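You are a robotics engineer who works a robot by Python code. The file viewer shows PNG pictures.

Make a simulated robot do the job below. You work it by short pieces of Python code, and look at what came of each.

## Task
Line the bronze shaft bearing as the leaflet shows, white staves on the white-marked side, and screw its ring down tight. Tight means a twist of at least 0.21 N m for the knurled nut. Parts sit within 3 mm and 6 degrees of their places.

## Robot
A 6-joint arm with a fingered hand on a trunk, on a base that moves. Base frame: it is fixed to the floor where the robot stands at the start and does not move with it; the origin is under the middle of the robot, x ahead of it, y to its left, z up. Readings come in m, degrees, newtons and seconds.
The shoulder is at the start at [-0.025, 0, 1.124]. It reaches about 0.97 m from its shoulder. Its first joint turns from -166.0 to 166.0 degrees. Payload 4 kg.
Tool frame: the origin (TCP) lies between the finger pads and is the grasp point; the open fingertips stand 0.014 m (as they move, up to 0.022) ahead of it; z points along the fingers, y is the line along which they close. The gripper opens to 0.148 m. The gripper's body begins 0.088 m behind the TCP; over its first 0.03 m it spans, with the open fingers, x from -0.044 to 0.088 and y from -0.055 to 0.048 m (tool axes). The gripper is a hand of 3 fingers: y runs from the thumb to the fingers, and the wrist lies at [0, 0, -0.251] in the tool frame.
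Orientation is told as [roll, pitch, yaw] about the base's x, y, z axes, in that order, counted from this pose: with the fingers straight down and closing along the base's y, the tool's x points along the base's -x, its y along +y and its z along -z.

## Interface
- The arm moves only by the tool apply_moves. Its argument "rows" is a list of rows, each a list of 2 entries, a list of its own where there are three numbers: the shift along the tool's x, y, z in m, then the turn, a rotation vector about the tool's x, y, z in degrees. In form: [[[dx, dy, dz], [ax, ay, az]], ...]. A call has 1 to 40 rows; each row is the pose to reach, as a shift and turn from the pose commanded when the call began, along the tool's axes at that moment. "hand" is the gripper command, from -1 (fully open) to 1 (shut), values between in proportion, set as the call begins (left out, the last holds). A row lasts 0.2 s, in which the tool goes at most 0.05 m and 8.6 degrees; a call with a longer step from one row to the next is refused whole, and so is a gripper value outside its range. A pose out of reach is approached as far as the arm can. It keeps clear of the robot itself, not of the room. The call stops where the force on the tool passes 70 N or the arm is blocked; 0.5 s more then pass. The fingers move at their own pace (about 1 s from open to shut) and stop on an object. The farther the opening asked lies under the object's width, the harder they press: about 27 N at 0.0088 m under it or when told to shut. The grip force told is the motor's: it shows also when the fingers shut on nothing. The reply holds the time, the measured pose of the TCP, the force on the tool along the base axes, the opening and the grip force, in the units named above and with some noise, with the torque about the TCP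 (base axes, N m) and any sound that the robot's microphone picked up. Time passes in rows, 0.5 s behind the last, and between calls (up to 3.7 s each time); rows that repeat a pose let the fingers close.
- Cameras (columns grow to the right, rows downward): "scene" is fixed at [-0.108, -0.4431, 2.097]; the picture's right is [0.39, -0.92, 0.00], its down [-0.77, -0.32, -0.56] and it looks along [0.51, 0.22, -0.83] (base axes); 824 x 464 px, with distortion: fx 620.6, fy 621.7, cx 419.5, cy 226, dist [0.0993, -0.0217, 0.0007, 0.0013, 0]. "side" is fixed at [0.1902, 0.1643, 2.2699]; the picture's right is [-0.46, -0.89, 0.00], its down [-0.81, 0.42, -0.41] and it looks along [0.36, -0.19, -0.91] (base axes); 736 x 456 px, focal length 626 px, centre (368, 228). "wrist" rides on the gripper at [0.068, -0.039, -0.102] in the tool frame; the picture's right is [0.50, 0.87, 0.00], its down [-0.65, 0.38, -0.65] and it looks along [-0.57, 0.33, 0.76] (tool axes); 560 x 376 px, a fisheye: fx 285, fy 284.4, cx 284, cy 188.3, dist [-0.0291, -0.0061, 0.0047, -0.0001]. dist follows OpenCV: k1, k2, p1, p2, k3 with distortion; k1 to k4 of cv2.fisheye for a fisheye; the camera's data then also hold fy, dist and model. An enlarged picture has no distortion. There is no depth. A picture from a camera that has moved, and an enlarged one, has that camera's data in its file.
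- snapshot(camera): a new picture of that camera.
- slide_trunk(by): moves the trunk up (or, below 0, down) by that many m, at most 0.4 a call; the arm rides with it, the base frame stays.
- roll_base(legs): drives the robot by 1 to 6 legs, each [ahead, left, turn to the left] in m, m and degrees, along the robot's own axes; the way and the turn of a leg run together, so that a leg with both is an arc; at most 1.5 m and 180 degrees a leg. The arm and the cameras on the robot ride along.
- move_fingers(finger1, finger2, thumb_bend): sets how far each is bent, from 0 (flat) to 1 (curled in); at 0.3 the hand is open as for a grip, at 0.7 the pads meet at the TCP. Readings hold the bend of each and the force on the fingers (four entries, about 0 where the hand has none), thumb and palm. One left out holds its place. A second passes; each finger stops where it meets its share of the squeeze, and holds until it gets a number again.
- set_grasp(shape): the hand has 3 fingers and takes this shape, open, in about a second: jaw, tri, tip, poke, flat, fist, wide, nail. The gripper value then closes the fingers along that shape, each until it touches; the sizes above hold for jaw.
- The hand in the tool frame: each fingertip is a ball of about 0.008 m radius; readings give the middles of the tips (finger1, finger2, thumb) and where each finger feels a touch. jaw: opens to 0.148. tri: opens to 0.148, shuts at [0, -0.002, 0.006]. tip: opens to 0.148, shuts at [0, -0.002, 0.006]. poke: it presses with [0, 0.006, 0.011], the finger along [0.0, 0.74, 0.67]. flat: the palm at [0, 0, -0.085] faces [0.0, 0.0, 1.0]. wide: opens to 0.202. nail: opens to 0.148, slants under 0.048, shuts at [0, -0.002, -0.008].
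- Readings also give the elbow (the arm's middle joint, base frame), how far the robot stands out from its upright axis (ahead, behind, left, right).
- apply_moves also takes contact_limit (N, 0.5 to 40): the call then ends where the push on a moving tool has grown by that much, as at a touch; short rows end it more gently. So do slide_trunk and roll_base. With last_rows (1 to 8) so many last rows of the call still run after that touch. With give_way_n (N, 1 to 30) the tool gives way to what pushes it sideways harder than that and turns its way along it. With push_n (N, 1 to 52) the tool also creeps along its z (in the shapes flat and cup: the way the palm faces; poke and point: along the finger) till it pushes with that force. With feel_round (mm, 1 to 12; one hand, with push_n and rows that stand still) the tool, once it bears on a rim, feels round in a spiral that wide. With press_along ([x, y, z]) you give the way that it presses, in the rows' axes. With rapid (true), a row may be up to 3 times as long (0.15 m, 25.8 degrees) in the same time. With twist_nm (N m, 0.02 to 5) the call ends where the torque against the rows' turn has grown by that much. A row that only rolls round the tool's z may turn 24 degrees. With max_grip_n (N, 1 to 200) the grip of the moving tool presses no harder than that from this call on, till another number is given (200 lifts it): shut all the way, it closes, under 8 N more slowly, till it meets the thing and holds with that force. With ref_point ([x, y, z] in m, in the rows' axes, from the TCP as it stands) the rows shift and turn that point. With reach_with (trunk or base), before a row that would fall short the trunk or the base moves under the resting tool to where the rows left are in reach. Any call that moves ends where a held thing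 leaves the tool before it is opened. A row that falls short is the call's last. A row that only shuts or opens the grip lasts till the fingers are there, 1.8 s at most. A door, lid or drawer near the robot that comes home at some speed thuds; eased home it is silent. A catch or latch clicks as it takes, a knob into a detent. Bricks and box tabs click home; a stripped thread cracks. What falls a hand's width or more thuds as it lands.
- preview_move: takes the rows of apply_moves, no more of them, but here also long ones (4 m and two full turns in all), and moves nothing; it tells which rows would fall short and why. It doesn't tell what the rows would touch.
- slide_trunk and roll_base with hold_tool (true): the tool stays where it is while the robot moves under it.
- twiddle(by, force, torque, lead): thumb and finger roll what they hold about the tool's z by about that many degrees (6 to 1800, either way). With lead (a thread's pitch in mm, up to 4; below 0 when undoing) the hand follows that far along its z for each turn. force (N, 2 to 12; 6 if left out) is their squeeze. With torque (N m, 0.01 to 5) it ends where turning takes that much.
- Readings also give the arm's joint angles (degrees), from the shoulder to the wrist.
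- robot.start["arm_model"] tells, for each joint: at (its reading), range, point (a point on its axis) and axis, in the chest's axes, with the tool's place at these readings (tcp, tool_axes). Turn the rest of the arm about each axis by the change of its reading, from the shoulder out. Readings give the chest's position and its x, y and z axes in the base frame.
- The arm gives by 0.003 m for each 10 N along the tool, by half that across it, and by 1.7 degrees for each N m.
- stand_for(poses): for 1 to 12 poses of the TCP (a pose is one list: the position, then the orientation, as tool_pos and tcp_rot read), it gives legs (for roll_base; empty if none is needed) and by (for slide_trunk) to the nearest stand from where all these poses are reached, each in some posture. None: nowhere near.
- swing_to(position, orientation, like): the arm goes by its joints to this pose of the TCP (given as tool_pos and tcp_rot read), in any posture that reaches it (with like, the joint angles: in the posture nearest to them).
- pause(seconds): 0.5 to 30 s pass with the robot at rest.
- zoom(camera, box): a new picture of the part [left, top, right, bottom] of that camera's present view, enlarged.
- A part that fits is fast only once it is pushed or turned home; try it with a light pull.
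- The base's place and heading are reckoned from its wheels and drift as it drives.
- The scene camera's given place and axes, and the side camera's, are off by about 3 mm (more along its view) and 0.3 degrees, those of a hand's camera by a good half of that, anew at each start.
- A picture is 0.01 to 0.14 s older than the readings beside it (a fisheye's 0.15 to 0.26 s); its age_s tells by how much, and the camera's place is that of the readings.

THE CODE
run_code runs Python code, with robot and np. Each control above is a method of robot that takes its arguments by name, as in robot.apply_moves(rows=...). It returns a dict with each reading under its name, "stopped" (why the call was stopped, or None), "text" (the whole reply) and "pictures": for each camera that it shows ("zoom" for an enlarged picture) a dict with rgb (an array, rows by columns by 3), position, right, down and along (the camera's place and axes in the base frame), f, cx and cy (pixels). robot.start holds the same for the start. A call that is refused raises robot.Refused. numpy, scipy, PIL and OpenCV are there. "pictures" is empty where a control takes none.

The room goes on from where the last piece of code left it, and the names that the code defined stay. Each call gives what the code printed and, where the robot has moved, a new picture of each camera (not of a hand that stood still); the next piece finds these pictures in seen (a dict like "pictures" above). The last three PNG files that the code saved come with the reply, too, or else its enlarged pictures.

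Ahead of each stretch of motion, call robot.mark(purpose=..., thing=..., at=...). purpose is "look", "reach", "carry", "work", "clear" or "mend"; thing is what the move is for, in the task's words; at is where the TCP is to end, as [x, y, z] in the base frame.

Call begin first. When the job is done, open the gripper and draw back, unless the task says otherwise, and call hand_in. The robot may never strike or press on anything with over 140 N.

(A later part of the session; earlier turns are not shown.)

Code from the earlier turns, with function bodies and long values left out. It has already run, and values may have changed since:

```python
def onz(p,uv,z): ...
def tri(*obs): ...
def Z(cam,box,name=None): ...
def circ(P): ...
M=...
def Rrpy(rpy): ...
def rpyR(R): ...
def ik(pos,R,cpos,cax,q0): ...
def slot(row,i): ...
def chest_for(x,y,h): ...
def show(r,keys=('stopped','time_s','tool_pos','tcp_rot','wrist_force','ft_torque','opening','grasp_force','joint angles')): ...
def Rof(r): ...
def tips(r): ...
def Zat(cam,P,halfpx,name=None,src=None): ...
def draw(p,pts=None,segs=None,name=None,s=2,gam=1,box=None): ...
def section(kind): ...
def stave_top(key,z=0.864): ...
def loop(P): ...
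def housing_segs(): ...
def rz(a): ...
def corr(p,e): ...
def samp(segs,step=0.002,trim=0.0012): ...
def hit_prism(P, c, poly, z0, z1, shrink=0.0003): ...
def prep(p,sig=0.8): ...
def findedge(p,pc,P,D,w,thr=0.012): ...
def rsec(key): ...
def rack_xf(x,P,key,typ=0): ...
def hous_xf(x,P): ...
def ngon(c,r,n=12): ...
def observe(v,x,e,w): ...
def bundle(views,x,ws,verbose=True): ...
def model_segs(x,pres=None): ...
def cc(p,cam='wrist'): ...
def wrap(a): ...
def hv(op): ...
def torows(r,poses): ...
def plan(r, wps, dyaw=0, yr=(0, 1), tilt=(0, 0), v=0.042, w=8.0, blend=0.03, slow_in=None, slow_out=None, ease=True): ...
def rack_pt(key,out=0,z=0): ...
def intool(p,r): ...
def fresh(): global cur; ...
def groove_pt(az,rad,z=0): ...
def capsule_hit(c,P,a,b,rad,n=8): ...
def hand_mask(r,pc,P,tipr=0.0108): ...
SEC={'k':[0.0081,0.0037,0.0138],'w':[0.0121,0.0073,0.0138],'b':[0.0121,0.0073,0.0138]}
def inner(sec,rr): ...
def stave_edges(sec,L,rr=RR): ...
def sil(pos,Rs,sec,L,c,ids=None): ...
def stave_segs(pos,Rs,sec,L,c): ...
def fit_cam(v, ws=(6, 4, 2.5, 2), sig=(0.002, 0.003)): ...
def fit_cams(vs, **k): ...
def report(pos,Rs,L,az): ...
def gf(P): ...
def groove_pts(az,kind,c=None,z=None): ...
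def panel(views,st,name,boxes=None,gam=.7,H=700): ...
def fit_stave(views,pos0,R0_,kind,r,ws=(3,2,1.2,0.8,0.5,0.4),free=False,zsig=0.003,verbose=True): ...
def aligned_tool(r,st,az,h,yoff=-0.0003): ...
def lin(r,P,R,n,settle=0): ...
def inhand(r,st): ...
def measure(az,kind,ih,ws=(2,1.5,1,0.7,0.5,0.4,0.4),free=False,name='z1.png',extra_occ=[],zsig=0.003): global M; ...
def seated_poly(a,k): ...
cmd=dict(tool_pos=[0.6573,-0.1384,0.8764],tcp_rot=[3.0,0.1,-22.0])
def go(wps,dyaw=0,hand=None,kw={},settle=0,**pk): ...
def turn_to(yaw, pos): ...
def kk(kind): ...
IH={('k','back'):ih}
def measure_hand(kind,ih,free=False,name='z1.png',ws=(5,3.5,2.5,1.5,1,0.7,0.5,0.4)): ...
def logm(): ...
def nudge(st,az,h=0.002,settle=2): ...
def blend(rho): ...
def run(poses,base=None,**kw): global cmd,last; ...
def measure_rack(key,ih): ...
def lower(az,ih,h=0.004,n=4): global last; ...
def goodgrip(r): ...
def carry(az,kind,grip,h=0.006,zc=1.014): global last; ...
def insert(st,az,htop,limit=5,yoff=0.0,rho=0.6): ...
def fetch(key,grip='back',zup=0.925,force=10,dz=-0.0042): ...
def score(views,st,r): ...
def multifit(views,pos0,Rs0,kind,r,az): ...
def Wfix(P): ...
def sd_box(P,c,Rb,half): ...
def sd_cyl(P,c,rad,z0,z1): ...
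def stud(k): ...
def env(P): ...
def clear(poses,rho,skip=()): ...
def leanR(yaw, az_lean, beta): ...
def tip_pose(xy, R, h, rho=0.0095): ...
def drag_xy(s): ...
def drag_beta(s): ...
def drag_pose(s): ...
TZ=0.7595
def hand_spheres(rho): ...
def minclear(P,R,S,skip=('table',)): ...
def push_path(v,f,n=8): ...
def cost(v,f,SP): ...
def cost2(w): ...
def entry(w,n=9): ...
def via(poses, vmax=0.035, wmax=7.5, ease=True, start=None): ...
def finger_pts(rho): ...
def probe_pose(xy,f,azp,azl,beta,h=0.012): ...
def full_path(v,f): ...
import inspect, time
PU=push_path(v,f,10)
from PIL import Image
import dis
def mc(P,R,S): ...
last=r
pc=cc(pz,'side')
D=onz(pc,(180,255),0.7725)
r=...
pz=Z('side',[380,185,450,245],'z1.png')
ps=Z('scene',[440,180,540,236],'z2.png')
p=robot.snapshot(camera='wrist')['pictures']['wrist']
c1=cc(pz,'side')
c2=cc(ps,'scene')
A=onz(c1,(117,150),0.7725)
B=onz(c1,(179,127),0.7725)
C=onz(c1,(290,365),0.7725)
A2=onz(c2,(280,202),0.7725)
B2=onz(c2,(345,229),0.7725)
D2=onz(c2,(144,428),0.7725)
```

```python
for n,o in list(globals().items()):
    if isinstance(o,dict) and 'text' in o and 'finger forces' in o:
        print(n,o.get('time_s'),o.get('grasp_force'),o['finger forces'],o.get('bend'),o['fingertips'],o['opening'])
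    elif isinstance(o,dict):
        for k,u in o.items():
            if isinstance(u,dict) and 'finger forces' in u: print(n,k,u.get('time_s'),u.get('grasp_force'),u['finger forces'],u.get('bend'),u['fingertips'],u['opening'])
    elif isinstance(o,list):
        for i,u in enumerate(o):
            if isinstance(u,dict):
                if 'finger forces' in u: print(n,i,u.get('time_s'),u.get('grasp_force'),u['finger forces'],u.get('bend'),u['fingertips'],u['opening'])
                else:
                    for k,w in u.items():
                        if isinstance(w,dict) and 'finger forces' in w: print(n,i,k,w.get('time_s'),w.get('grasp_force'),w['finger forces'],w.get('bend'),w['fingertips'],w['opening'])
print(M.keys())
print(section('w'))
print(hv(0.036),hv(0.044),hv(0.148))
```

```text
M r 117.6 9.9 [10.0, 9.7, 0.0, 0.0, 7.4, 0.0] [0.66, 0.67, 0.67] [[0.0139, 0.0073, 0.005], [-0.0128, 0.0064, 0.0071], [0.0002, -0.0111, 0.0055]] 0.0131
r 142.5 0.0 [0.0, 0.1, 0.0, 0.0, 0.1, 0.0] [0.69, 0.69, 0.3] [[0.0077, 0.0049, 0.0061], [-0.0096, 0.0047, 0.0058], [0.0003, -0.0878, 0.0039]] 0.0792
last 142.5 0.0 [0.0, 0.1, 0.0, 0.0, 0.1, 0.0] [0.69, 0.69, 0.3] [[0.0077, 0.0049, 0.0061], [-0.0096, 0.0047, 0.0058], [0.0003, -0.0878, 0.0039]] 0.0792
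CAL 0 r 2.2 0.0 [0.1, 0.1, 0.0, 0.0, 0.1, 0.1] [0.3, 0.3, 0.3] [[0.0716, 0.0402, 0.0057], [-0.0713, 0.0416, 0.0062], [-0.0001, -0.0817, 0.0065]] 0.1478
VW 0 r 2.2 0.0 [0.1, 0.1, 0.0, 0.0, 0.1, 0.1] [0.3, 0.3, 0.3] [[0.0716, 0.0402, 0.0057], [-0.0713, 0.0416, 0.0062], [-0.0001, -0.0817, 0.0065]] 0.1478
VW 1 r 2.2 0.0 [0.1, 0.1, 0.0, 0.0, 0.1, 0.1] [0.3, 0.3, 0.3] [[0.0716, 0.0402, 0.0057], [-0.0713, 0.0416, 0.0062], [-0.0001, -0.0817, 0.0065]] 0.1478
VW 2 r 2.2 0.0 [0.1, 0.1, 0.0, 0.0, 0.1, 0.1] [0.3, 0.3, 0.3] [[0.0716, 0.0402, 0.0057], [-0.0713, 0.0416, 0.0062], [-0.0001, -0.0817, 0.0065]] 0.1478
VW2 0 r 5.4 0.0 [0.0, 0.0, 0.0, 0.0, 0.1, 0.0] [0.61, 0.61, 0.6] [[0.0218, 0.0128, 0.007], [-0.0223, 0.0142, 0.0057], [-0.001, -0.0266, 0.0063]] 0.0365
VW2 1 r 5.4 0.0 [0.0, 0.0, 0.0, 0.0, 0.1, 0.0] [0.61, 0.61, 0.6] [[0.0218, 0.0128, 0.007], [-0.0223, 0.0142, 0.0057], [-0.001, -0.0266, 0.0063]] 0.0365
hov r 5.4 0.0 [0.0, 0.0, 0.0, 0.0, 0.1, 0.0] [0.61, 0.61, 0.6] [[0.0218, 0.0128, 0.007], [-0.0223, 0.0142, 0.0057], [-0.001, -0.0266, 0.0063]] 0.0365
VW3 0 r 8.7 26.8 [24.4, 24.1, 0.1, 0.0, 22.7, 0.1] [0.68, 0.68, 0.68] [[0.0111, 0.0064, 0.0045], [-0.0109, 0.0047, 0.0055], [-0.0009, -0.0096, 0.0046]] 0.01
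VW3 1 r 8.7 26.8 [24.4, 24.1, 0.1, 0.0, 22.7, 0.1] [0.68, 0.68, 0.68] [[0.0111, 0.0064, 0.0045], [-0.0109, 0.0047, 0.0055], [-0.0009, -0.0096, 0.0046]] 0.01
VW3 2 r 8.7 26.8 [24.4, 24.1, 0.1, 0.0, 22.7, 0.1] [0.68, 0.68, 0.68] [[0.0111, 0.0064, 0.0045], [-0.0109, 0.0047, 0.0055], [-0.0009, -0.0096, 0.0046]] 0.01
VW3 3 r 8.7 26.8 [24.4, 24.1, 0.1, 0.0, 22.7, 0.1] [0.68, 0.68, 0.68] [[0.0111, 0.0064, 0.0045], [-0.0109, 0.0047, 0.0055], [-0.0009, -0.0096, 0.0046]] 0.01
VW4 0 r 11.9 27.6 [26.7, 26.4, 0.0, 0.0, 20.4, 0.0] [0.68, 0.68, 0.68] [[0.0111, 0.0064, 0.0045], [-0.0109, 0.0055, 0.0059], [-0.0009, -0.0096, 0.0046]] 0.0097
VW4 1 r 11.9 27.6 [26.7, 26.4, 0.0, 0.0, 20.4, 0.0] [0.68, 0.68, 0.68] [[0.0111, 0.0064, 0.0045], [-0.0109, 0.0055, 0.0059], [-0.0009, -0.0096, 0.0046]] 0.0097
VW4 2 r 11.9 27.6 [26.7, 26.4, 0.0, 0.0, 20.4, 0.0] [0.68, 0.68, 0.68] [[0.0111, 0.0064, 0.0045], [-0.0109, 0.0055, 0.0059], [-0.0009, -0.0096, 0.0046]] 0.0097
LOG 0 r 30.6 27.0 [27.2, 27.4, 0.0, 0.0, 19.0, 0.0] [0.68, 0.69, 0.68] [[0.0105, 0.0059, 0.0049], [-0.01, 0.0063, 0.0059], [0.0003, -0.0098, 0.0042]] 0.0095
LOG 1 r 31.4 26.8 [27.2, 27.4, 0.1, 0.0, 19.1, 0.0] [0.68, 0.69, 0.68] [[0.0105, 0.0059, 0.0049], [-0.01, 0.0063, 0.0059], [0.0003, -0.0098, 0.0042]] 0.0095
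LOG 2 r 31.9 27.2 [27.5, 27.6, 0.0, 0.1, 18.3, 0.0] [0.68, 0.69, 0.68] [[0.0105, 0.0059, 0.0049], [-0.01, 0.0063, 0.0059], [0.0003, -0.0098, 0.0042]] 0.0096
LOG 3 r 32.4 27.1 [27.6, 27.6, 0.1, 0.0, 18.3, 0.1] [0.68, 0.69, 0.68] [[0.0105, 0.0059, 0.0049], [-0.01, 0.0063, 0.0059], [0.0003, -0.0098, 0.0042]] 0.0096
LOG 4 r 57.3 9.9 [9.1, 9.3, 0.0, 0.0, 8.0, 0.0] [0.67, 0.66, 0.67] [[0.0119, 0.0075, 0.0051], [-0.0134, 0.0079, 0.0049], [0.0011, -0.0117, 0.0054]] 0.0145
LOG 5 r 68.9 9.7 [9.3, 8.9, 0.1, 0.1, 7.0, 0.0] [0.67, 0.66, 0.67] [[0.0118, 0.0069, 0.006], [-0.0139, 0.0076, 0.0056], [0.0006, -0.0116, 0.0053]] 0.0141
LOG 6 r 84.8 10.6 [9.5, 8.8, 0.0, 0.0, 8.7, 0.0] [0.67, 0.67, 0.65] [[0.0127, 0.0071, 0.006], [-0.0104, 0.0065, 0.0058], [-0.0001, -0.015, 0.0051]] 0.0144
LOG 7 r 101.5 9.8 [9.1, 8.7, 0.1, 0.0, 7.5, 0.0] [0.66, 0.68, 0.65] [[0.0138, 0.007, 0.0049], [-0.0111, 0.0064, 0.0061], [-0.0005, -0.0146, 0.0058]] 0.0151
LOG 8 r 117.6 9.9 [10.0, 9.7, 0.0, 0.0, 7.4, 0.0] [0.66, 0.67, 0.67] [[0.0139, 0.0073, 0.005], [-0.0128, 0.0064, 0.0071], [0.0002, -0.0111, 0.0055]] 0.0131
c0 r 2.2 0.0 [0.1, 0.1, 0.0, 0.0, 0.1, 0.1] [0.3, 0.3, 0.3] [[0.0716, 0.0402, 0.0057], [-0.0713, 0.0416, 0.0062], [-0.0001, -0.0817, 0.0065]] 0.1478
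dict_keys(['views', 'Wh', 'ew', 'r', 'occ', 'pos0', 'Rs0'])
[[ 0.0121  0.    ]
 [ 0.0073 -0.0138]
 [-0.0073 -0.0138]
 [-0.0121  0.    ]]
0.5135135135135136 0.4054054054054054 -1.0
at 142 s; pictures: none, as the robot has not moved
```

```python
far=np.array([0.830,-0.2174,0.7728]); AZS=-5.4
ax=np.array([np.cos(np.radians(AZS)),np.sin(np.radians(AZS)),0]); lft3=np.array([-ax[1],ax[0],0]); near3=far-0.1*ax
BETA=23
Rg=leanR(AZS+150,AZS,BETA)
d2=np.array([-0.866,0.5,0]) # finger2 direction in tool
print('f2 dir',Rg@d2,'z',Rg[:,2])
def grasp_pose(h,rho=0.030,s=0.016):
    # midpoint of side tip centres at closing radius 0.023 lies s from far end; at opening rho, tips' underside is h above table
    m_cl=-0.5*0.023*d2+np.array([0,0,0.006]); m_op=-0.5*rho*d2+np.array([0,0,0.006])
    P=far-s*ax-Rg@m_cl
    P[2]=TZ+0.009+h-(Rg@m_op)[2]
    return P
Pg=grasp_pose(0.0); print(Pg,rpyR(Rg))
P0=np.array(cmd['tool_pos']);R0=Rof(cmd)
from scipy.spatial.transform import Rotation as Rot, Slerp
sl=Slerp([0,1],Rot.from_matrix([R0,Rg]))
W=[(P0+np.array([0.03,0.015,0.005]),sl(0.25).as_matrix()),(np.array([0.755,-0.222,0.905]),sl(0.6).as_matrix()),(np.array([0.795,Pg[1],0.865]),sl(0.9).as_matrix()),(Pg+np.array([0,0,0.045]),Rg),(Pg+np.array([0,0,0.018]),Rg)]
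PA=via(W)
print(len(PA))
print(clear(PA,0.030))
print(clear([(Pg,Rg)],0.030))
pv=robot.preview_move(rows=torows(cmd,PA+[(Pg,Rg)]))
print(pv['text'])
```

```text
f2 dir [-0.9164  0.0866  0.3907] z [-0.389   0.0368 -0.9205]
[ 0.8059 -0.2151  0.7799] [ 11.9825 -19.7784 142.5036]
26
{'stud': (25.9, 14, 'link'), 'rack': (7.0, 25, 'link'), 'racked': (24.3, 25, 'link'), 'nut': (16.6, 25, 'tip'), 'table': (17.8, 25, 'tip')}
{'rack': (2.5, 0, 'link'), 'racked': (24.3, 0, 'link'), 'nut': (13.4, 0, 'tip'), 'table': (-0.2, 0, 'tip')}
would fall short: row 8, 9, 10, 11, 12, 13, 14, 15, 16, 17, 18, 19, 20, 21, 22, 23, 24, 25, 26, 27 (row 8: joint 6 at its end (1 is at the shoulder); short by 0.001 m and 4.0 degrees; another posture of the arm reaches the last pose; with reach_with the robot looks for a place from which the rows are in reach)
fingertips at the last pose, as now bent (base frame): [[0.592, -0.441, 0.858], [0.608, -0.436, 0.861], [0.618, -0.525, 0.888]]
at 142 s; pictures: scene, wrist, side
```

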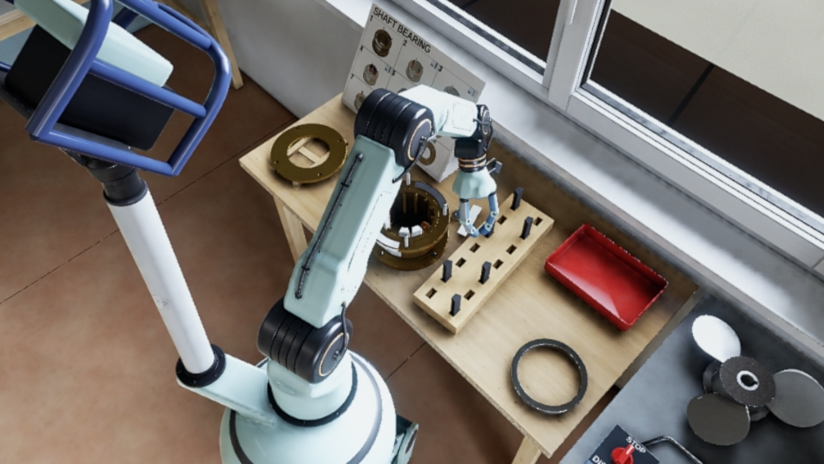

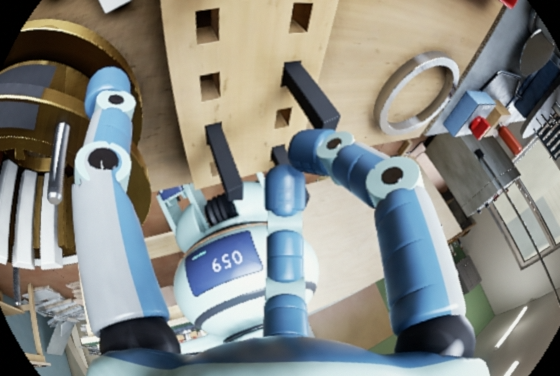

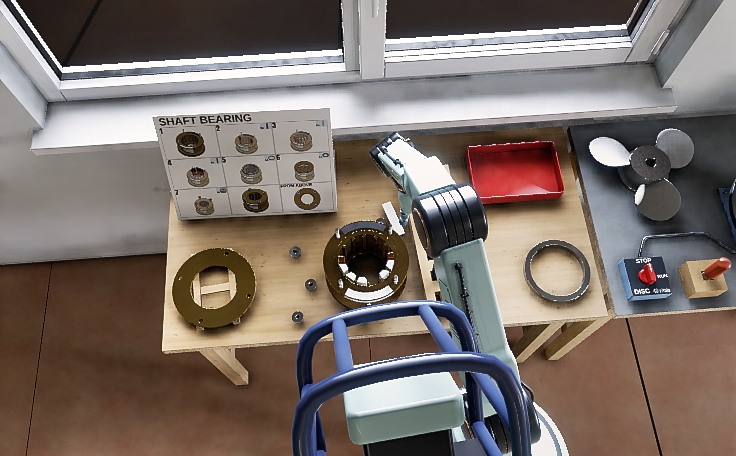

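```python
cpos=np.array(last['chest position']);cax=np.array(last['chest axes']);q0=np.array(last['joint angles'])
for j in robot.start['arm_model']['joints'] if 'joints' in robot.start['arm_model'] else []: print(j)
def qof(P,R,q=None):
    return ik(P,R,cpos,cax,q0 if q is None else q)
print(qof(P0,R0))
print(qof(Pg,Rg))
Rt=leanR(AZS+270,AZS,BETA)
print(rpyR(Rt),qof(Pg,Rt,q0*np.array([1,1,1,1,1,1,0.3])))
for yaw in (140.6,260.6):
    print(yaw,qof(groove_pt(170.6,0.06,0.1),Rrpy([0,0,yaw]),q0*np.array([1,1,1,1,1,1,0.3])))
```

```text
(array([  8.3893,  38.0358,   0.    ,  90.4867, -21.1465,  67.5129, 138.2186]), np.float64(1.7762868097318244e-10))
(array([  9.4199,  73.4376,   0.    ,  37.8917,  -0.5272,  84.0331, 115.6088]), np.float64(8.002729268283631e-11))
[-23.    0.  -95.4] (array([  17.1038,   87.8501,    0.    ,   12.0756,   19.977 ,  103.8203, -140.8447]), np.float64(0.00948681334657028))
140.6 (array([ -8.9024,   4.5911,   0.    , 145.4798,  44.6476,  -9.9789, -43.6557]), np.float64(4.886727558643712e-09))
260.6 (array([   9.6409,   23.2989,    0.    ,  111.1772,   28.9766,   60.4184, -155.4152]), np.float64(1.9340829553826644e-12))
at 142 s; pictures: none, as the robot has not moved
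```

```python
rows=torows(cmd,PA+[(Pg,Rg)])
q=q0.copy()
for (P,R),rw in zip(PA+[(Pg,Rg)],rows):
    q,e=qof(P,R,q)
    print(np.round(P,3),np.round(rpyR(R),1),np.round(rw[0],3),np.round(rw[1],1),np.round(q,1))
print(robot.start['arm_model'])
```

```text
[ 0.671 -0.262  0.918] [ 29.5  -3.9 130.9] [ 0.     0.001 -0.   ] [ 0.6 -0.6  3. ] [  8.3  23.1   0.  118.2 -43.4  29.1  26.7]
[ 0.672 -0.261  0.918] [ 29.   -2.7 125.5] [ 0.001  0.002 -0.   ] [ 1.7 -1.8  8.3] [  7.5  23.7   0.  117.1 -43.9  31.3  33.2]
[ 0.674 -0.261  0.919] [ 28.3  -1.2 118.2] [ 0.001  0.004 -0.001] [ 3.1 -3.4 15.5] [  6.5  24.7   0.  115.6 -43.9  34.2  41.1]
[ 0.676 -0.26   0.919] [ 27.4   0.3 110.9] [ 0.002  0.006 -0.001] [ 4.5 -5.  22.7] [  5.6  25.8   0.  113.8 -43.3  37.3  48.2]
[ 0.677 -0.259  0.919] [ 26.3   1.6 103.6] [ 0.002  0.007 -0.002] [ 6.  -6.6 29.9] [  4.9  26.9   0.  111.9 -42.3  40.3  54.9]
[ 0.679 -0.258  0.92 ] [25.1  2.7 96.3] [ 0.003  0.009 -0.002] [ 7.4 -8.1 37.1] [  4.4  28.    0.  109.7 -40.9  43.3  61.1]
[ 0.681 -0.257  0.92 ] [23.7  3.7 88.9] [ 0.003  0.011 -0.002] [ 8.8 -9.7 44.3] [  4.   29.2   0.  107.5 -39.3  46.3  67. ]
[ 0.682 -0.256  0.92 ] [22.1  4.5 81.5] [ 0.004  0.013 -0.003] [ 10.3 -11.3  51.5] [  3.8  30.4   0.  105.2 -37.5  49.3  72.7]
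[ 0.684 -0.256  0.92 ] [20.5  5.1 74. ] [ 0.004  0.014 -0.003] [ 11.7 -12.9  58.7] [  3.8  31.7   0.  102.8 -35.7  52.1  78.2]
[ 0.686 -0.255  0.921] [18.9  5.5 66.6] [ 0.005  0.016 -0.004] [ 13.1 -14.4  65.8] [  3.8  32.9   0.  100.4 -33.7  54.9  83.6]
[ 0.687 -0.254  0.921] [17.2  5.7 59.1] [ 0.005  0.018 -0.004] [ 14.6 -16.   73. ] [  4.   34.    0.   98.  -31.7  57.5  89. ]
[ 0.689 -0.253  0.921] [15.5  5.6 51.7] [ 0.006  0.02  -0.004] [ 16.  -17.6  80.2] [  4.3  35.2   0.   95.6 -29.7  60.   94.3]
[ 0.691 -0.252  0.921] [13.8  5.4 44.2] [ 0.006  0.021 -0.005] [ 17.4 -19.2  87.4] [  4.7  36.2   0.   93.3 -27.7  62.3  99.6]
[ 0.692 -0.251  0.922] [12.1  4.9 36.7] [ 0.007  0.023 -0.005] [ 18.9 -20.7  94.6] [  5.2  37.2   0.   91.1 -25.6  64.5 104.9]
[ 0.694 -0.251  0.922] [10.6  4.2 29.3] [ 0.008  0.025 -0.005] [ 20.3 -22.3 101.8] [  5.8  38.1   0.   89.  -23.5  66.4 110.3]
[ 0.696 -0.25   0.922] [ 9.1  3.3 21.9] [ 0.008  0.027 -0.006] [ 21.7 -23.9 109. ] [  6.4  38.9   0.   87.1 -21.4  68.2 115.7]
[ 0.697 -0.249  0.923] [ 7.8  2.2 14.6] [ 0.009  0.029 -0.006] [ 23.2 -25.5 116.2] [  7.1  39.6   0.   85.4 -19.3  69.6 121.2]
[ 0.699 -0.248  0.923] [6.6 1.  7.2] [ 0.009  0.03  -0.007] [ 24.6 -27.  123.4] [  7.8  40.2   0.   83.9 -17.2  70.8 126.7]
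[ 0.706 -0.245  0.921] [ 6.5 -0.2  1.3] [ 0.012  0.037 -0.006] [ 26.5 -27.8 129. ] [  8.4  41.3   0.   81.5 -14.8  72.1 130.6]
[ 0.736 -0.231  0.911] [11.  -0.4  2.2] [0.026 0.068 0.002] [ 30.9 -24.7 127.2] [  8.2  46.1   0.   72.9 -10.5  75.7 126.2]
[ 0.764 -0.22   0.896] [15.3 -0.6  3.1] [0.039 0.096 0.015] [ 35.2 -21.6 125.3] [  8.3  51.8   0.   63.5  -6.7  79.4 122.2]
[ 0.789 -0.216  0.871] [19.5 -0.9  3.9] [0.05  0.119 0.039] [ 39.2 -18.7 123.3] [  8.9  58.8   0.   53.   -3.2  83.2 118.4]
[ 0.801 -0.215  0.841] [22.  -1.2  4.4] [0.061 0.13  0.068] [ 41.4 -17.  122.2] [  9.3  64.9   0.   45.4  -1.3  84.9 116.3]
[ 0.806 -0.215  0.82 ] [22.9 -1.2  4.5] [0.069 0.133 0.089] [ 42.3 -16.3 121.7] [  9.5  68.6   0.   41.4  -0.5  85.4 115.5]
[ 0.806 -0.215  0.806] [22.9 -1.2  4.5] [0.074 0.132 0.101] [ 42.3 -16.3 121.7] [  9.5  70.1   0.   40.4  -0.5  84.8 115.6]
[ 0.806 -0.215  0.798] [22.9 -1.2  4.5] [0.077 0.131 0.109] [ 42.3 -16.3 121.7] [  9.5  71.1   0.   39.7  -0.5  84.5 115.6]
[ 0.806 -0.215  0.78 ] [22.9 -1.2  4.5] [0.084 0.13  0.125] [ 42.3 -16.3 121.7] [  9.4  73.4   0.   37.9  -0.5  84.  115.6]
{'at': [69.78, 6.9, 0.0, 104.47, 7.92, 66.15, -162.85], 'range': [[-164.0, 164.0], [-84.0, 118.0], [0.0, 0.0], [2.0, 147.0], [-164.0, 164.0], [-115.0, 115.0], [-172.0, 172.0]], 'point': [[0.03, 0.0, -0.1675], [0.03, 0.0, 0.0], [0.0347, -0.0127, 0.1115], [0.0586, -0.0776, 0.3671], [0.099, -0.1872, 0.3622], [0.1746, -0.3926, 0.2766], [0.184, -0.3926, 0.2073]], 'axis': [[0.0, 0.0, -1.0], [0.9384, 0.3456, 0.0], [0.0, 0.0, 0.0], [0.9384, 0.3456, 0.0], [0.3219, -0.8739, -0.3643], [0.9468, 0.2952, 0.1283], [0.1343, 0.0, -0.9909]], 'slides': [False, False, False, False, False, False, False], 'tcp': [0.2083, -0.3926, 0.0282], 'tool_axes': [[-0.9909, -0.0003, -0.1343], [-0.0003, 1.0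, -0.0001], [0.1343, 0.0, -0.9909]]}
at 142 s; pictures: none, as the robot has not moved
```

```python
R0=np.diag([-1.,1,-1])
import types
def used(co):
    s=set(i.argval for i in dis.get_instructions(co) if i.opname in('LOAD_GLOBAL','STORE_GLOBAL'))
    for c in co.co_consts:
        if isinstance(c,types.CodeType): s|=used(c)
    return s
U={}
for n,o in list(globals().items()):
    if isinstance(o,types.FunctionType) and o.__globals__ is globals():
        for g in used(o.__code__):
            if g in globals() and not isinstance(globals()[g],(types.FunctionType,types.ModuleType,type)): U.setdefault(g,[]).append(n)
for g,l in U.items(): print(g,l)
print(rpyR(Rg),np.round(Rrpy([0,0,0]),3))
```

```text
robot ['Z', 'run', 'fresh', 'insert', 'fetch', 'carry', 'lower', 'nudge']
R0 ['Rrpy', 'rpyR']
AM ['fk']
L2 ['slot']
ru ['slot', 'stave_top']
rv ['slot', 'stave_top']
st ['chest_for']
cur ['Zat', 'fresh']
COL ['stave_top', 'rsec', 'observe', 'model_segs', 'fetch', 'measure_rack']
HZ ['groove_pts']
HC ['groove_pts']
ALLG ['housing_segs']
RD ['observe']
HD ['observe']
RP ['observe', 'bundle', 'fit_cam', 'fit_cams']
RKEY ['observe', 'bundle', 'fit_cam', 'fit_cams']
RTYP ['observe', 'bundle', 'fit_cam', 'fit_cams']
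HP ['observe', 'bundle', 'fit_cam', 'fit_cams']
SIG ['bundle']
NM ['bundle']
XP ['bundle']
CI ['bundle', 'cc', 'fit_cam', 'fit_cams']
present ['model_segs', 'fetch', 'measure_rack', 'env']
_hs ['model_segs']
XX ['cc', 'rack_pt', 'groove_pt', 'fit_cam', 'fit_cams', 'report', 'aligned_tool', 'measure', 'seated_poly', 'insert', 'fetch', 'carry', 'lower', 'measure_rack', 'multifit', 'stud', 'env']
cmd ['run', 'go', 'turn_to', 'fetch', 'carry', 'lower', 'logm', 'blend', 'full_path', 'via']
ERR ['run']
last ['run', 'measure', 'insert', 'turn_to', 'carry', 'measure_hand', 'lower', 'nudge', 'blend', 'measure_rack']
KA ['groove_pt', 'report', 'aligned_tool', 'seated_poly', 'carry', 'lower', 'multifit']
RR ['sil']
SEC ['fit_stave']
SL ['fit_stave', 'measure', 'fetch', 'carry', 'lower', 'measure_rack']
Rg ['gf', 'grasp_pose']
g ['gf']
placed ['measure']
M ['measure', 'logm']
THING ['insert', 'fetch', 'carry', 'lower', 'nudge']
IH ['fetch', 'carry']
INWS ['fetch']
LOG ['logm']
Rp ['measure_rack']
S0 ['Wfix']
NUTS ['env']
TZ ['env', 'drag_pose', 'probe_pose', 'cost2', 'grasp_pose']
start ['drag_xy']
ax ['drag_xy', 'push_path', 'entry', 'cost2', 'grasp_pose']
b0 ['drag_beta']
yawD ['drag_pose']
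AZS ['drag_pose', 'cost2']
OFF ['probe_pose']
UF ['probe_pose']
lft ['push_path', 'entry']
S_B ['push_path']
S_A ['push_path', 'entry']
near ['push_path', 'entry']
v ['entry']
f ['entry']
far ['cost2', 'grasp_pose']
SP ['cost2']
SH ['cost2']
d2 ['grasp_pose']
cax ['qof']
q0 ['qof']
cpos ['qof']
[ 11.9825 -19.7784 142.5036] [[-1.  0.  0.]
 [ 0.  1.  0.]
 [ 0.  0. -1.]]
at 142 s; pictures: none, as the robot has not moved
```

```python
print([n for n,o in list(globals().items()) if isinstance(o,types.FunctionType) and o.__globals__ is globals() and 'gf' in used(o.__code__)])
RESERVED=set(U)
Pc_=np.array(cmd['tool_pos']);Rc_=Rof(cmd)
print(Pc_,rpyR(Rc_))
sl=Slerp([0,1],Rot.from_matrix([Rc_,Rg]))
W=[(Pc_+np.array([0.03,0.015,0.005]),sl(0.25).as_matrix()),(np.array([0.755,-0.222,0.905]),sl(0.6).as_matrix()),(np.array([0.795,Pg[1],0.865]),sl(0.9).as_matrix()),(Pg+np.array([0,0,0.045]),Rg),(Pg+np.array([0,0,0.018]),Rg)]
PA=via(W)
print(len(PA))
print(clear(PA,0.030))
print(clear([(Pg,Rg)],0.030),clear([(Pg,Rg)],0.026),clear([(Pg,Rg)],0.023))
pv=robot.preview_move(rows=torows(cmd,PA+[(Pg,Rg)]))
print(pv['text'])
print(qof(Pg,Rg))
hs=hand_spheres(0.030); Wp=Pg+hs[:,:3]@Rg.T; e_=env(Wp)['rack']-hs[:,3]; i_=np.argsort(e_)[:4]; print(hs[i_],Wp[i_],e_[i_])
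```

```text
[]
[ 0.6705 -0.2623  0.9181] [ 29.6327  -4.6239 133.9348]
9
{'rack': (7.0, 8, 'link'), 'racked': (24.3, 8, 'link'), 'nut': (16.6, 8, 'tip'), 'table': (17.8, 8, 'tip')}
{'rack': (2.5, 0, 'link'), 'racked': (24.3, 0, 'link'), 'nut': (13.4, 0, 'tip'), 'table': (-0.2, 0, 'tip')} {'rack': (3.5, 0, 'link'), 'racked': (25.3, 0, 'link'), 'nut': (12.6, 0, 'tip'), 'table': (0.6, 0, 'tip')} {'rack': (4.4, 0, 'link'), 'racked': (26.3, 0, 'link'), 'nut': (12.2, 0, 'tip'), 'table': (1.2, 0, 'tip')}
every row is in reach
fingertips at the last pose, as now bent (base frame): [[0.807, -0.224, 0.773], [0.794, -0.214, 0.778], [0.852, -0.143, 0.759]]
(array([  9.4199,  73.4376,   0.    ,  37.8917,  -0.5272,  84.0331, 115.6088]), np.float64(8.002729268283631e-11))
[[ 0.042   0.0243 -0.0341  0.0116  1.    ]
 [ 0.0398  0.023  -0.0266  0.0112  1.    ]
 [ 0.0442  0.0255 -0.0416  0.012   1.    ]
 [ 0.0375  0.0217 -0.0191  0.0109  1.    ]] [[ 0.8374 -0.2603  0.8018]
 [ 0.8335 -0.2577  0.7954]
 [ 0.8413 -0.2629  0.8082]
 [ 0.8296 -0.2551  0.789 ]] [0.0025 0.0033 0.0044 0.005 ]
at 142 s; pictures: scene, wrist, side
```

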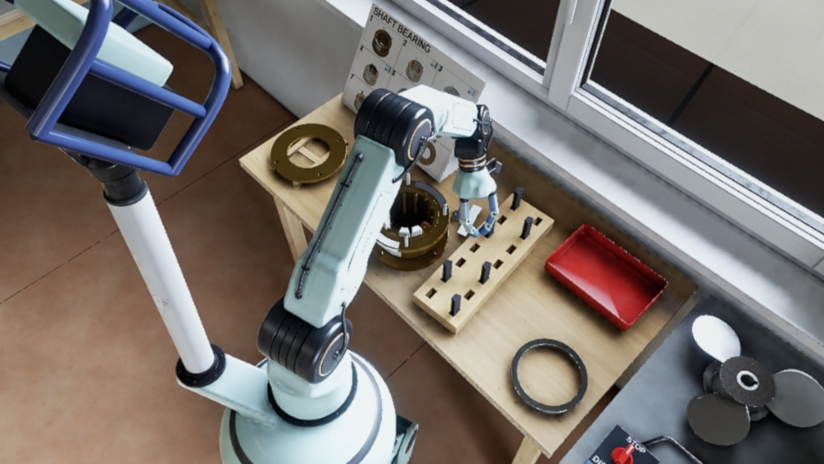

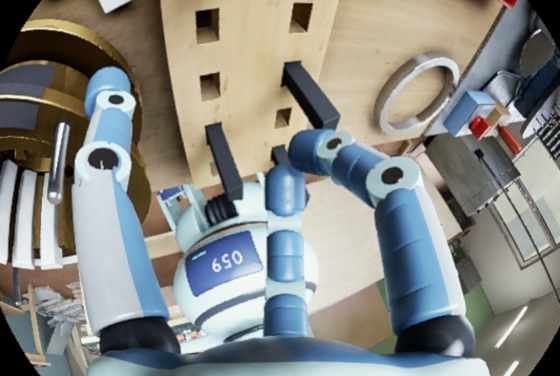

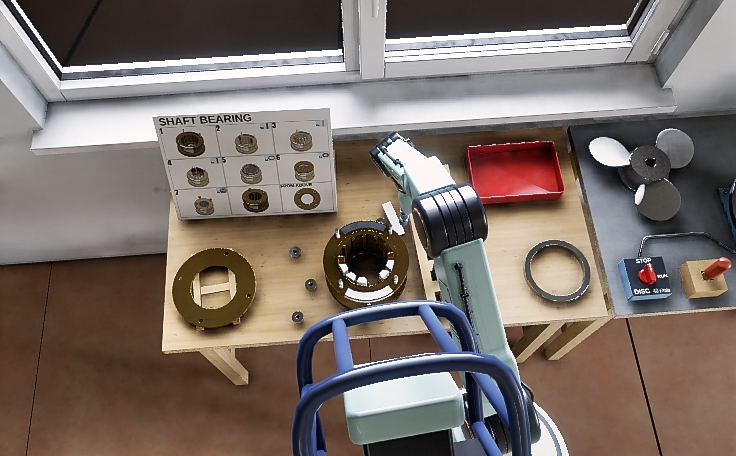

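```python
robot.mark(purpose='mend',thing='fallen white stave',at=[float(x) for x in Pg])
r=run(PA,base=cmd,hand=hv(0.044))
show(r); print(r['fingertips']); print(tips(r))
def lying_segs(far_,az_):
    a=np.array([np.cos(np.radians(az_)),np.sin(np.radians(az_)),0]);l=np.array([-a[1],a[0],0]);u=np.array([0,0,1.])
    sec=section('w'); E=[far_+s[0]*l+s[1]*u for s in sec]; N=[e-0.1*a for e in E]
    return [(E[i],E[(i+1)%4]) for i in range(4)]+[(E[i],N[i]) for i in range(4)]+[(N[0],N[3])]
def wsnap(): return robot.snapshot(camera='wrist')['pictures']['wrist']
pw=robot.zoom(camera='wrist',box=[170,60,400,215])['pictures']['zoom']
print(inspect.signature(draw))
draw(cc(pw,'wrist'),pts=tips(r),segs=lying_segs(far,AZS),name='z3.png',s=2)
ps=Z('scene',[440,180,520,230]); draw(cc(ps,'scene'),pts=tips(r),segs=lying_segs(far,AZS),name='z2.png',s=1)
pz=Z('side',[360,180,430,230]); draw(cc(pz,'side'),pts=tips(r),segs=lying_segs(far,AZS),name='z1.png',s=1)
```

```text
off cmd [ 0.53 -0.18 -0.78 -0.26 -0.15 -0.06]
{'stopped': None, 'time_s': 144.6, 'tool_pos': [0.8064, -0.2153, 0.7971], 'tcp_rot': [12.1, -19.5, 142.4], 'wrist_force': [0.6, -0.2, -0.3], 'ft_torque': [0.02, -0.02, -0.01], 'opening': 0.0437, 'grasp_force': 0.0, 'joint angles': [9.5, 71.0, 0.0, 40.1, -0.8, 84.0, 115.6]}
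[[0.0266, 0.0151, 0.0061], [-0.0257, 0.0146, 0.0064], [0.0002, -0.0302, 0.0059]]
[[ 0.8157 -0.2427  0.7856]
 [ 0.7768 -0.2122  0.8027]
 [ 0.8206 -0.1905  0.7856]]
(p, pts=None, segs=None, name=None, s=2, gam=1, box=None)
at 145 s; pictures: scene, wrist, side, z3.png, z2.png, z1.png
```

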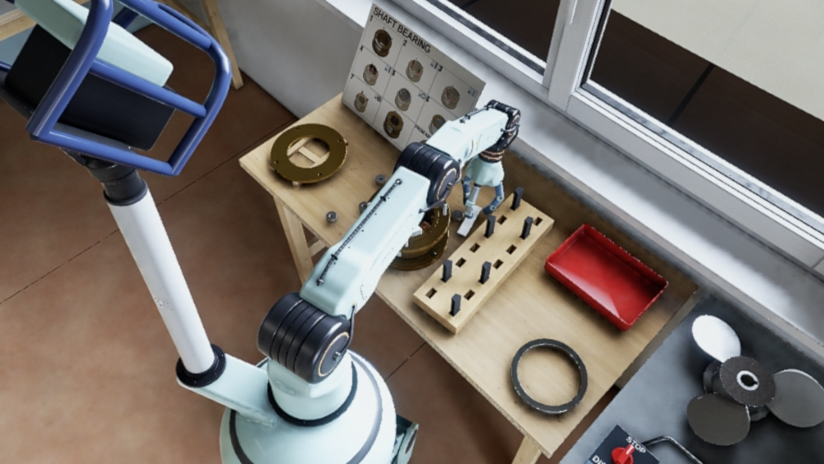

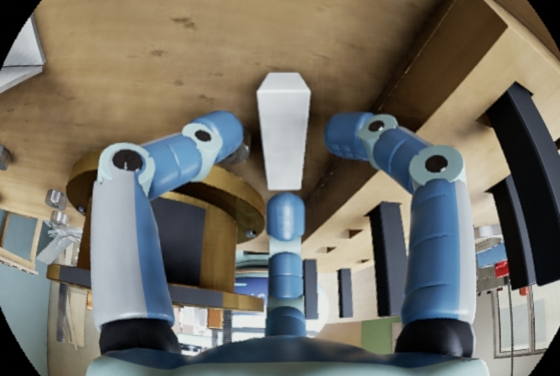

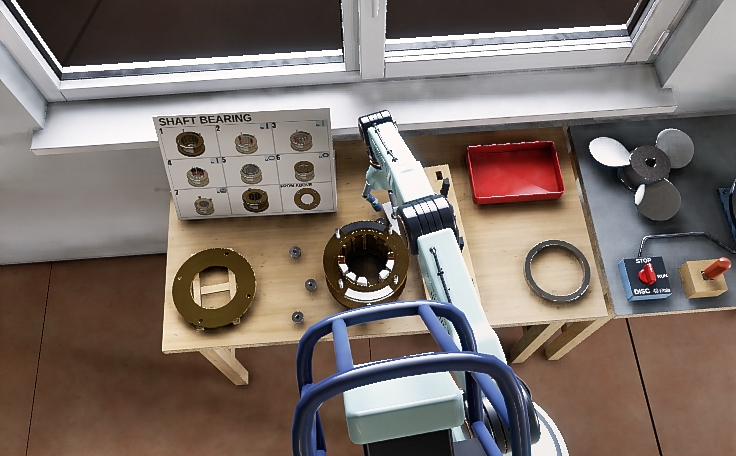

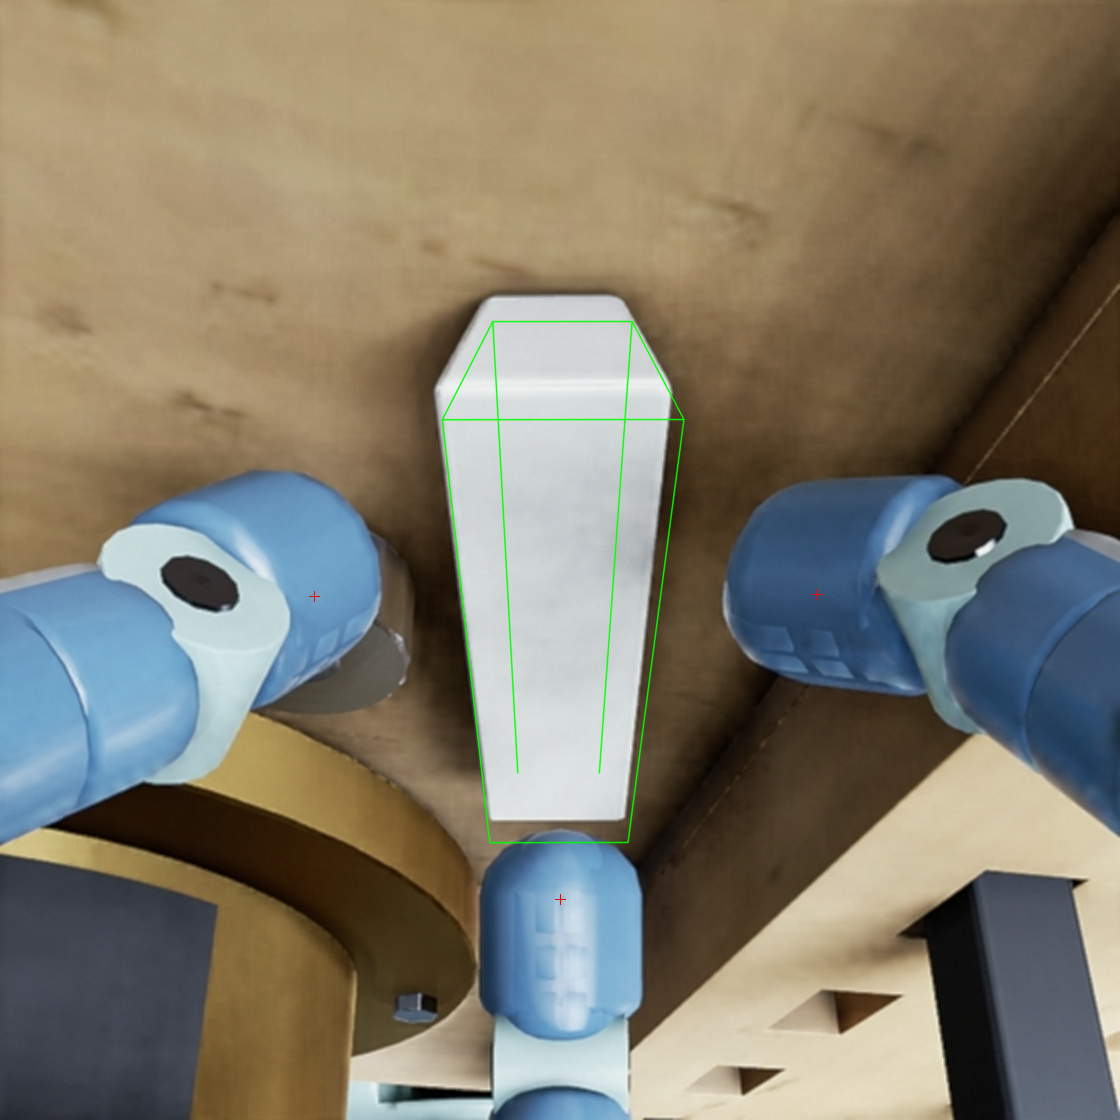

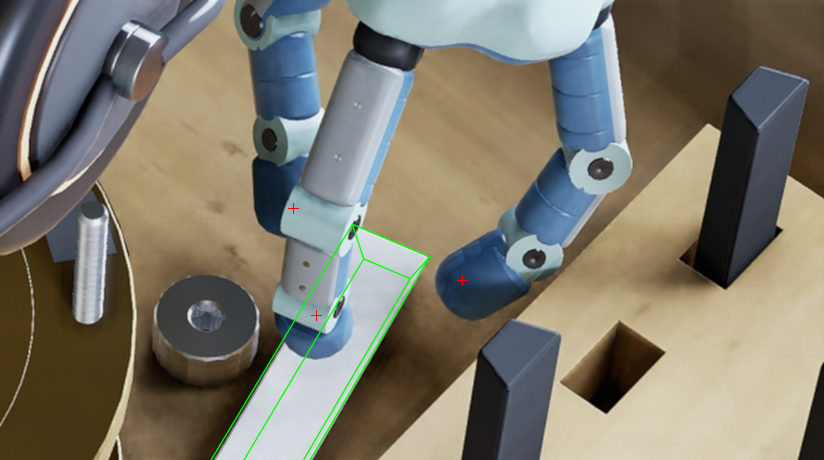

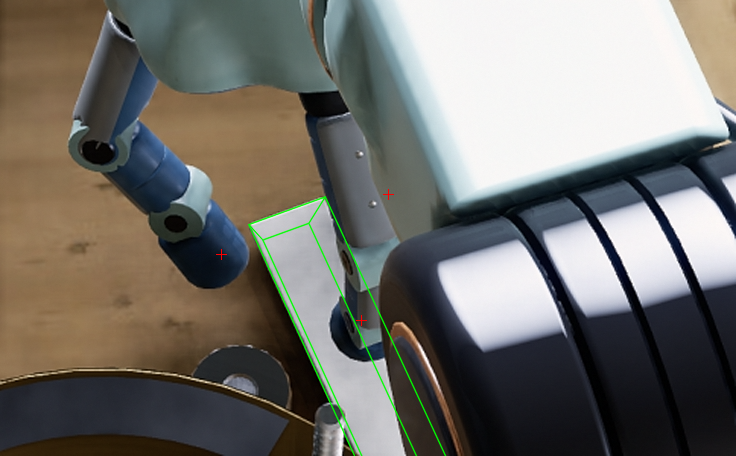

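```python
Pg2=Pg+0.0006*lft3
r=run([(Pg2+np.array([0,0,z_]),Rg) for z_ in (0.013,0.008,0.005,0.003,0.0015,0.0,-0.001,-0.002)],base=cmd,contact_limit=2)
show(r); print(r['finger forces']); print(tips(r))
pw=robot.zoom(camera='wrist',box=[170,60,400,215])['pictures']['zoom']
draw(cc(pw,'wrist'),pts=tips(r),segs=lying_segs(far,AZS),name='z3.png',s=2)
ps=Z('scene',[440,185,520,235]); draw(cc(ps,'scene'),pts=tips(r),segs=lying_segs(far,AZS),name='z2.png',s=1)
```

```text
STOPPED stopped in row 7: the force on the tool changed by as much as was asked; the commanded pose now lies on the row's line, as far along as the tool got
off cmd [-1.02  0.02 -0.    0.21 -0.01  0.03]
{'stopped': "stopped in row 7: the force on the tool changed by as much as was asked; the commanded pose now lies on the row's line, as far along as the tool got", 'time_s': 146.4, 'tool_pos': [0.8049, -0.2145, 0.7812], 'tcp_rot': [11.8, -19.9, 142.6], 'wrist_force': [1.1, 0.5, 0.9], 'ft_torque': [0.04, 0.01, 0.02], 'opening': 0.0437, 'grasp_force': 0.1, 'joint angles': [9.6, 73.3, 0.0, 38.0, -0.4, 84.0, 115.3]}
[0.0, 0.0, 0.0, 0.0, 0.5, 0.0]
[[ 0.8143 -0.2418  0.7694]
 [ 0.7753 -0.2115  0.7869]
 [ 0.819  -0.1896  0.7699]]
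at 146 s; pictures: scene, wrist, side, z3.png, z2.png
```

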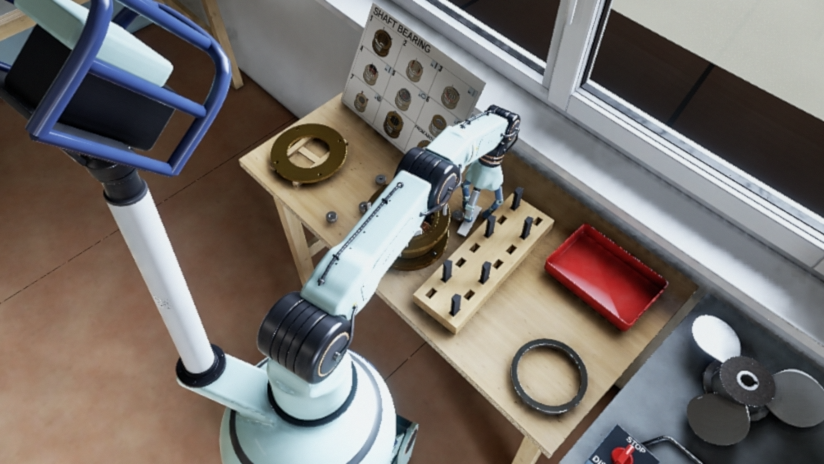

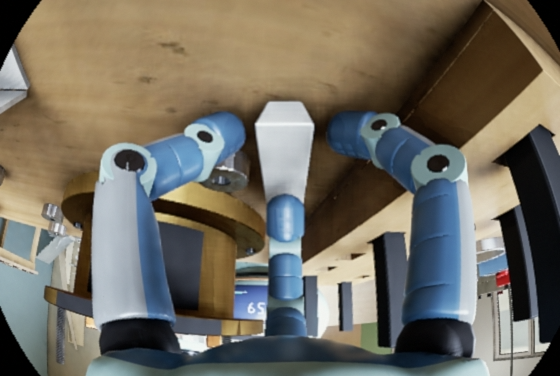

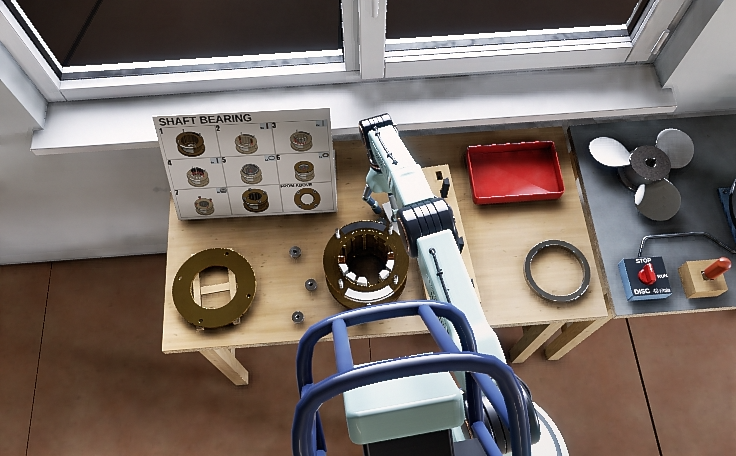

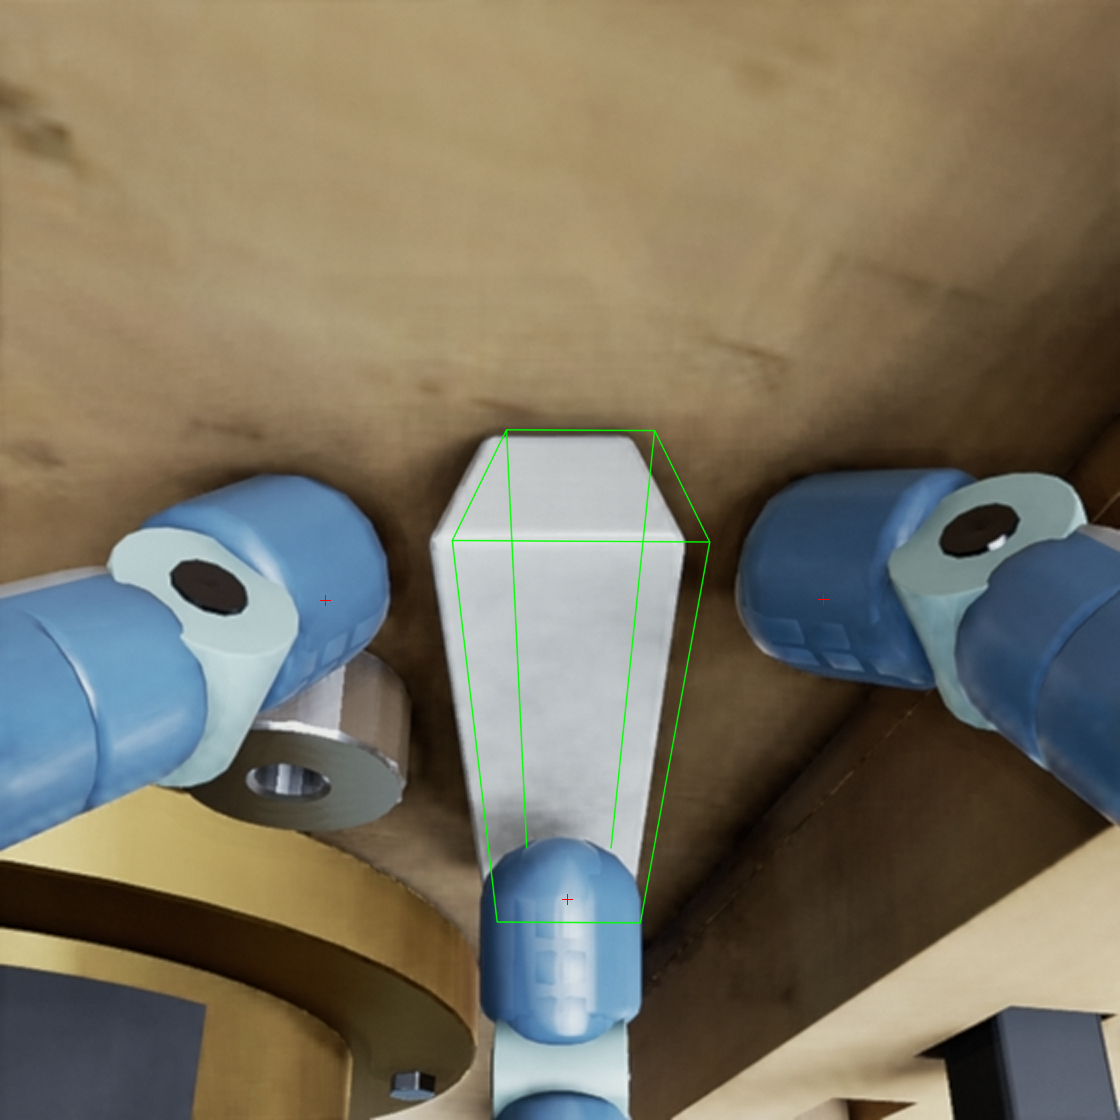

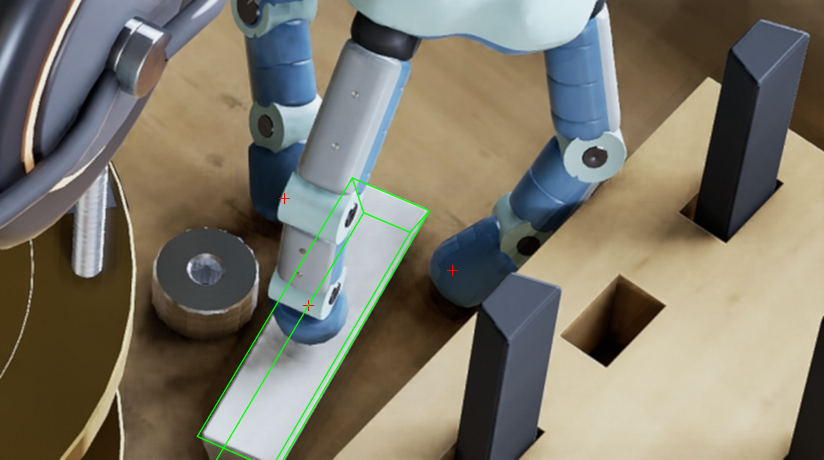

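```python
r=robot.move_fingers(finger1=0.7,thumb_bend=0.7,finger2=0.77); last=r
print(r['text'])
def look3(r,box=[440,175,530,235],wbox=[170,60,400,215]):
    pw=robot.zoom(camera='wrist',box=wbox)['pictures']['zoom']
    Image.fromarray(pw['rgb']).resize((800,800)).save('z3.png')
    ps=Z('scene',box,'z2.png')
    return pw,ps
pw,ps=look3(r)
```

```text
time_s: 147.6
tool_pos: [0.805, -0.2144, 0.7815]
tcp_rot: [11.7, -20.0, 142.6]
wrist_force: [0.6, -0.3, 1.2]
mean force: [0.1, 0.33, 1.37]
ft_torque: [0.05, -0.04, 0.03]
opening: 0.0259
grasp_force: 0.9
shape: fingers
bend: [0.62, 0.69, 0.61]
finger forces: [0.2, 0.0, 0.0, 0.1, 1.5, 0.0]
fingertips: [[0.0182, 0.0103, 0.0091], [-0.0111, 0.0069, 0.0025], [0.0004, -0.0261, 0.0073]]
touch: [-, -, [0.0047, -0.0285, 0.0157]]
joint angles: [9.6, 73.3, 0.0, 38.1, -0.4, 84.0, 115.3]
elbow: [0.5875, -0.1669, 1.1433]
trunk travel left (down, up): [-0.274, 0.043]
robot x, y, heading: [0.2405, -0.1037, -0.4]
stands out: [0.719, 0.279, 0.35, 0.26]
chest position: [0.1873, -0.1044, 1.1274]
chest axes: [[0.991, -0.0062, -0.1334], [0.0062, 1.0, 0.0], [0.1334, -0.0008, 0.9911]]
at 148 s; pictures: scene, wrist, side, z3.png, z2.png
```

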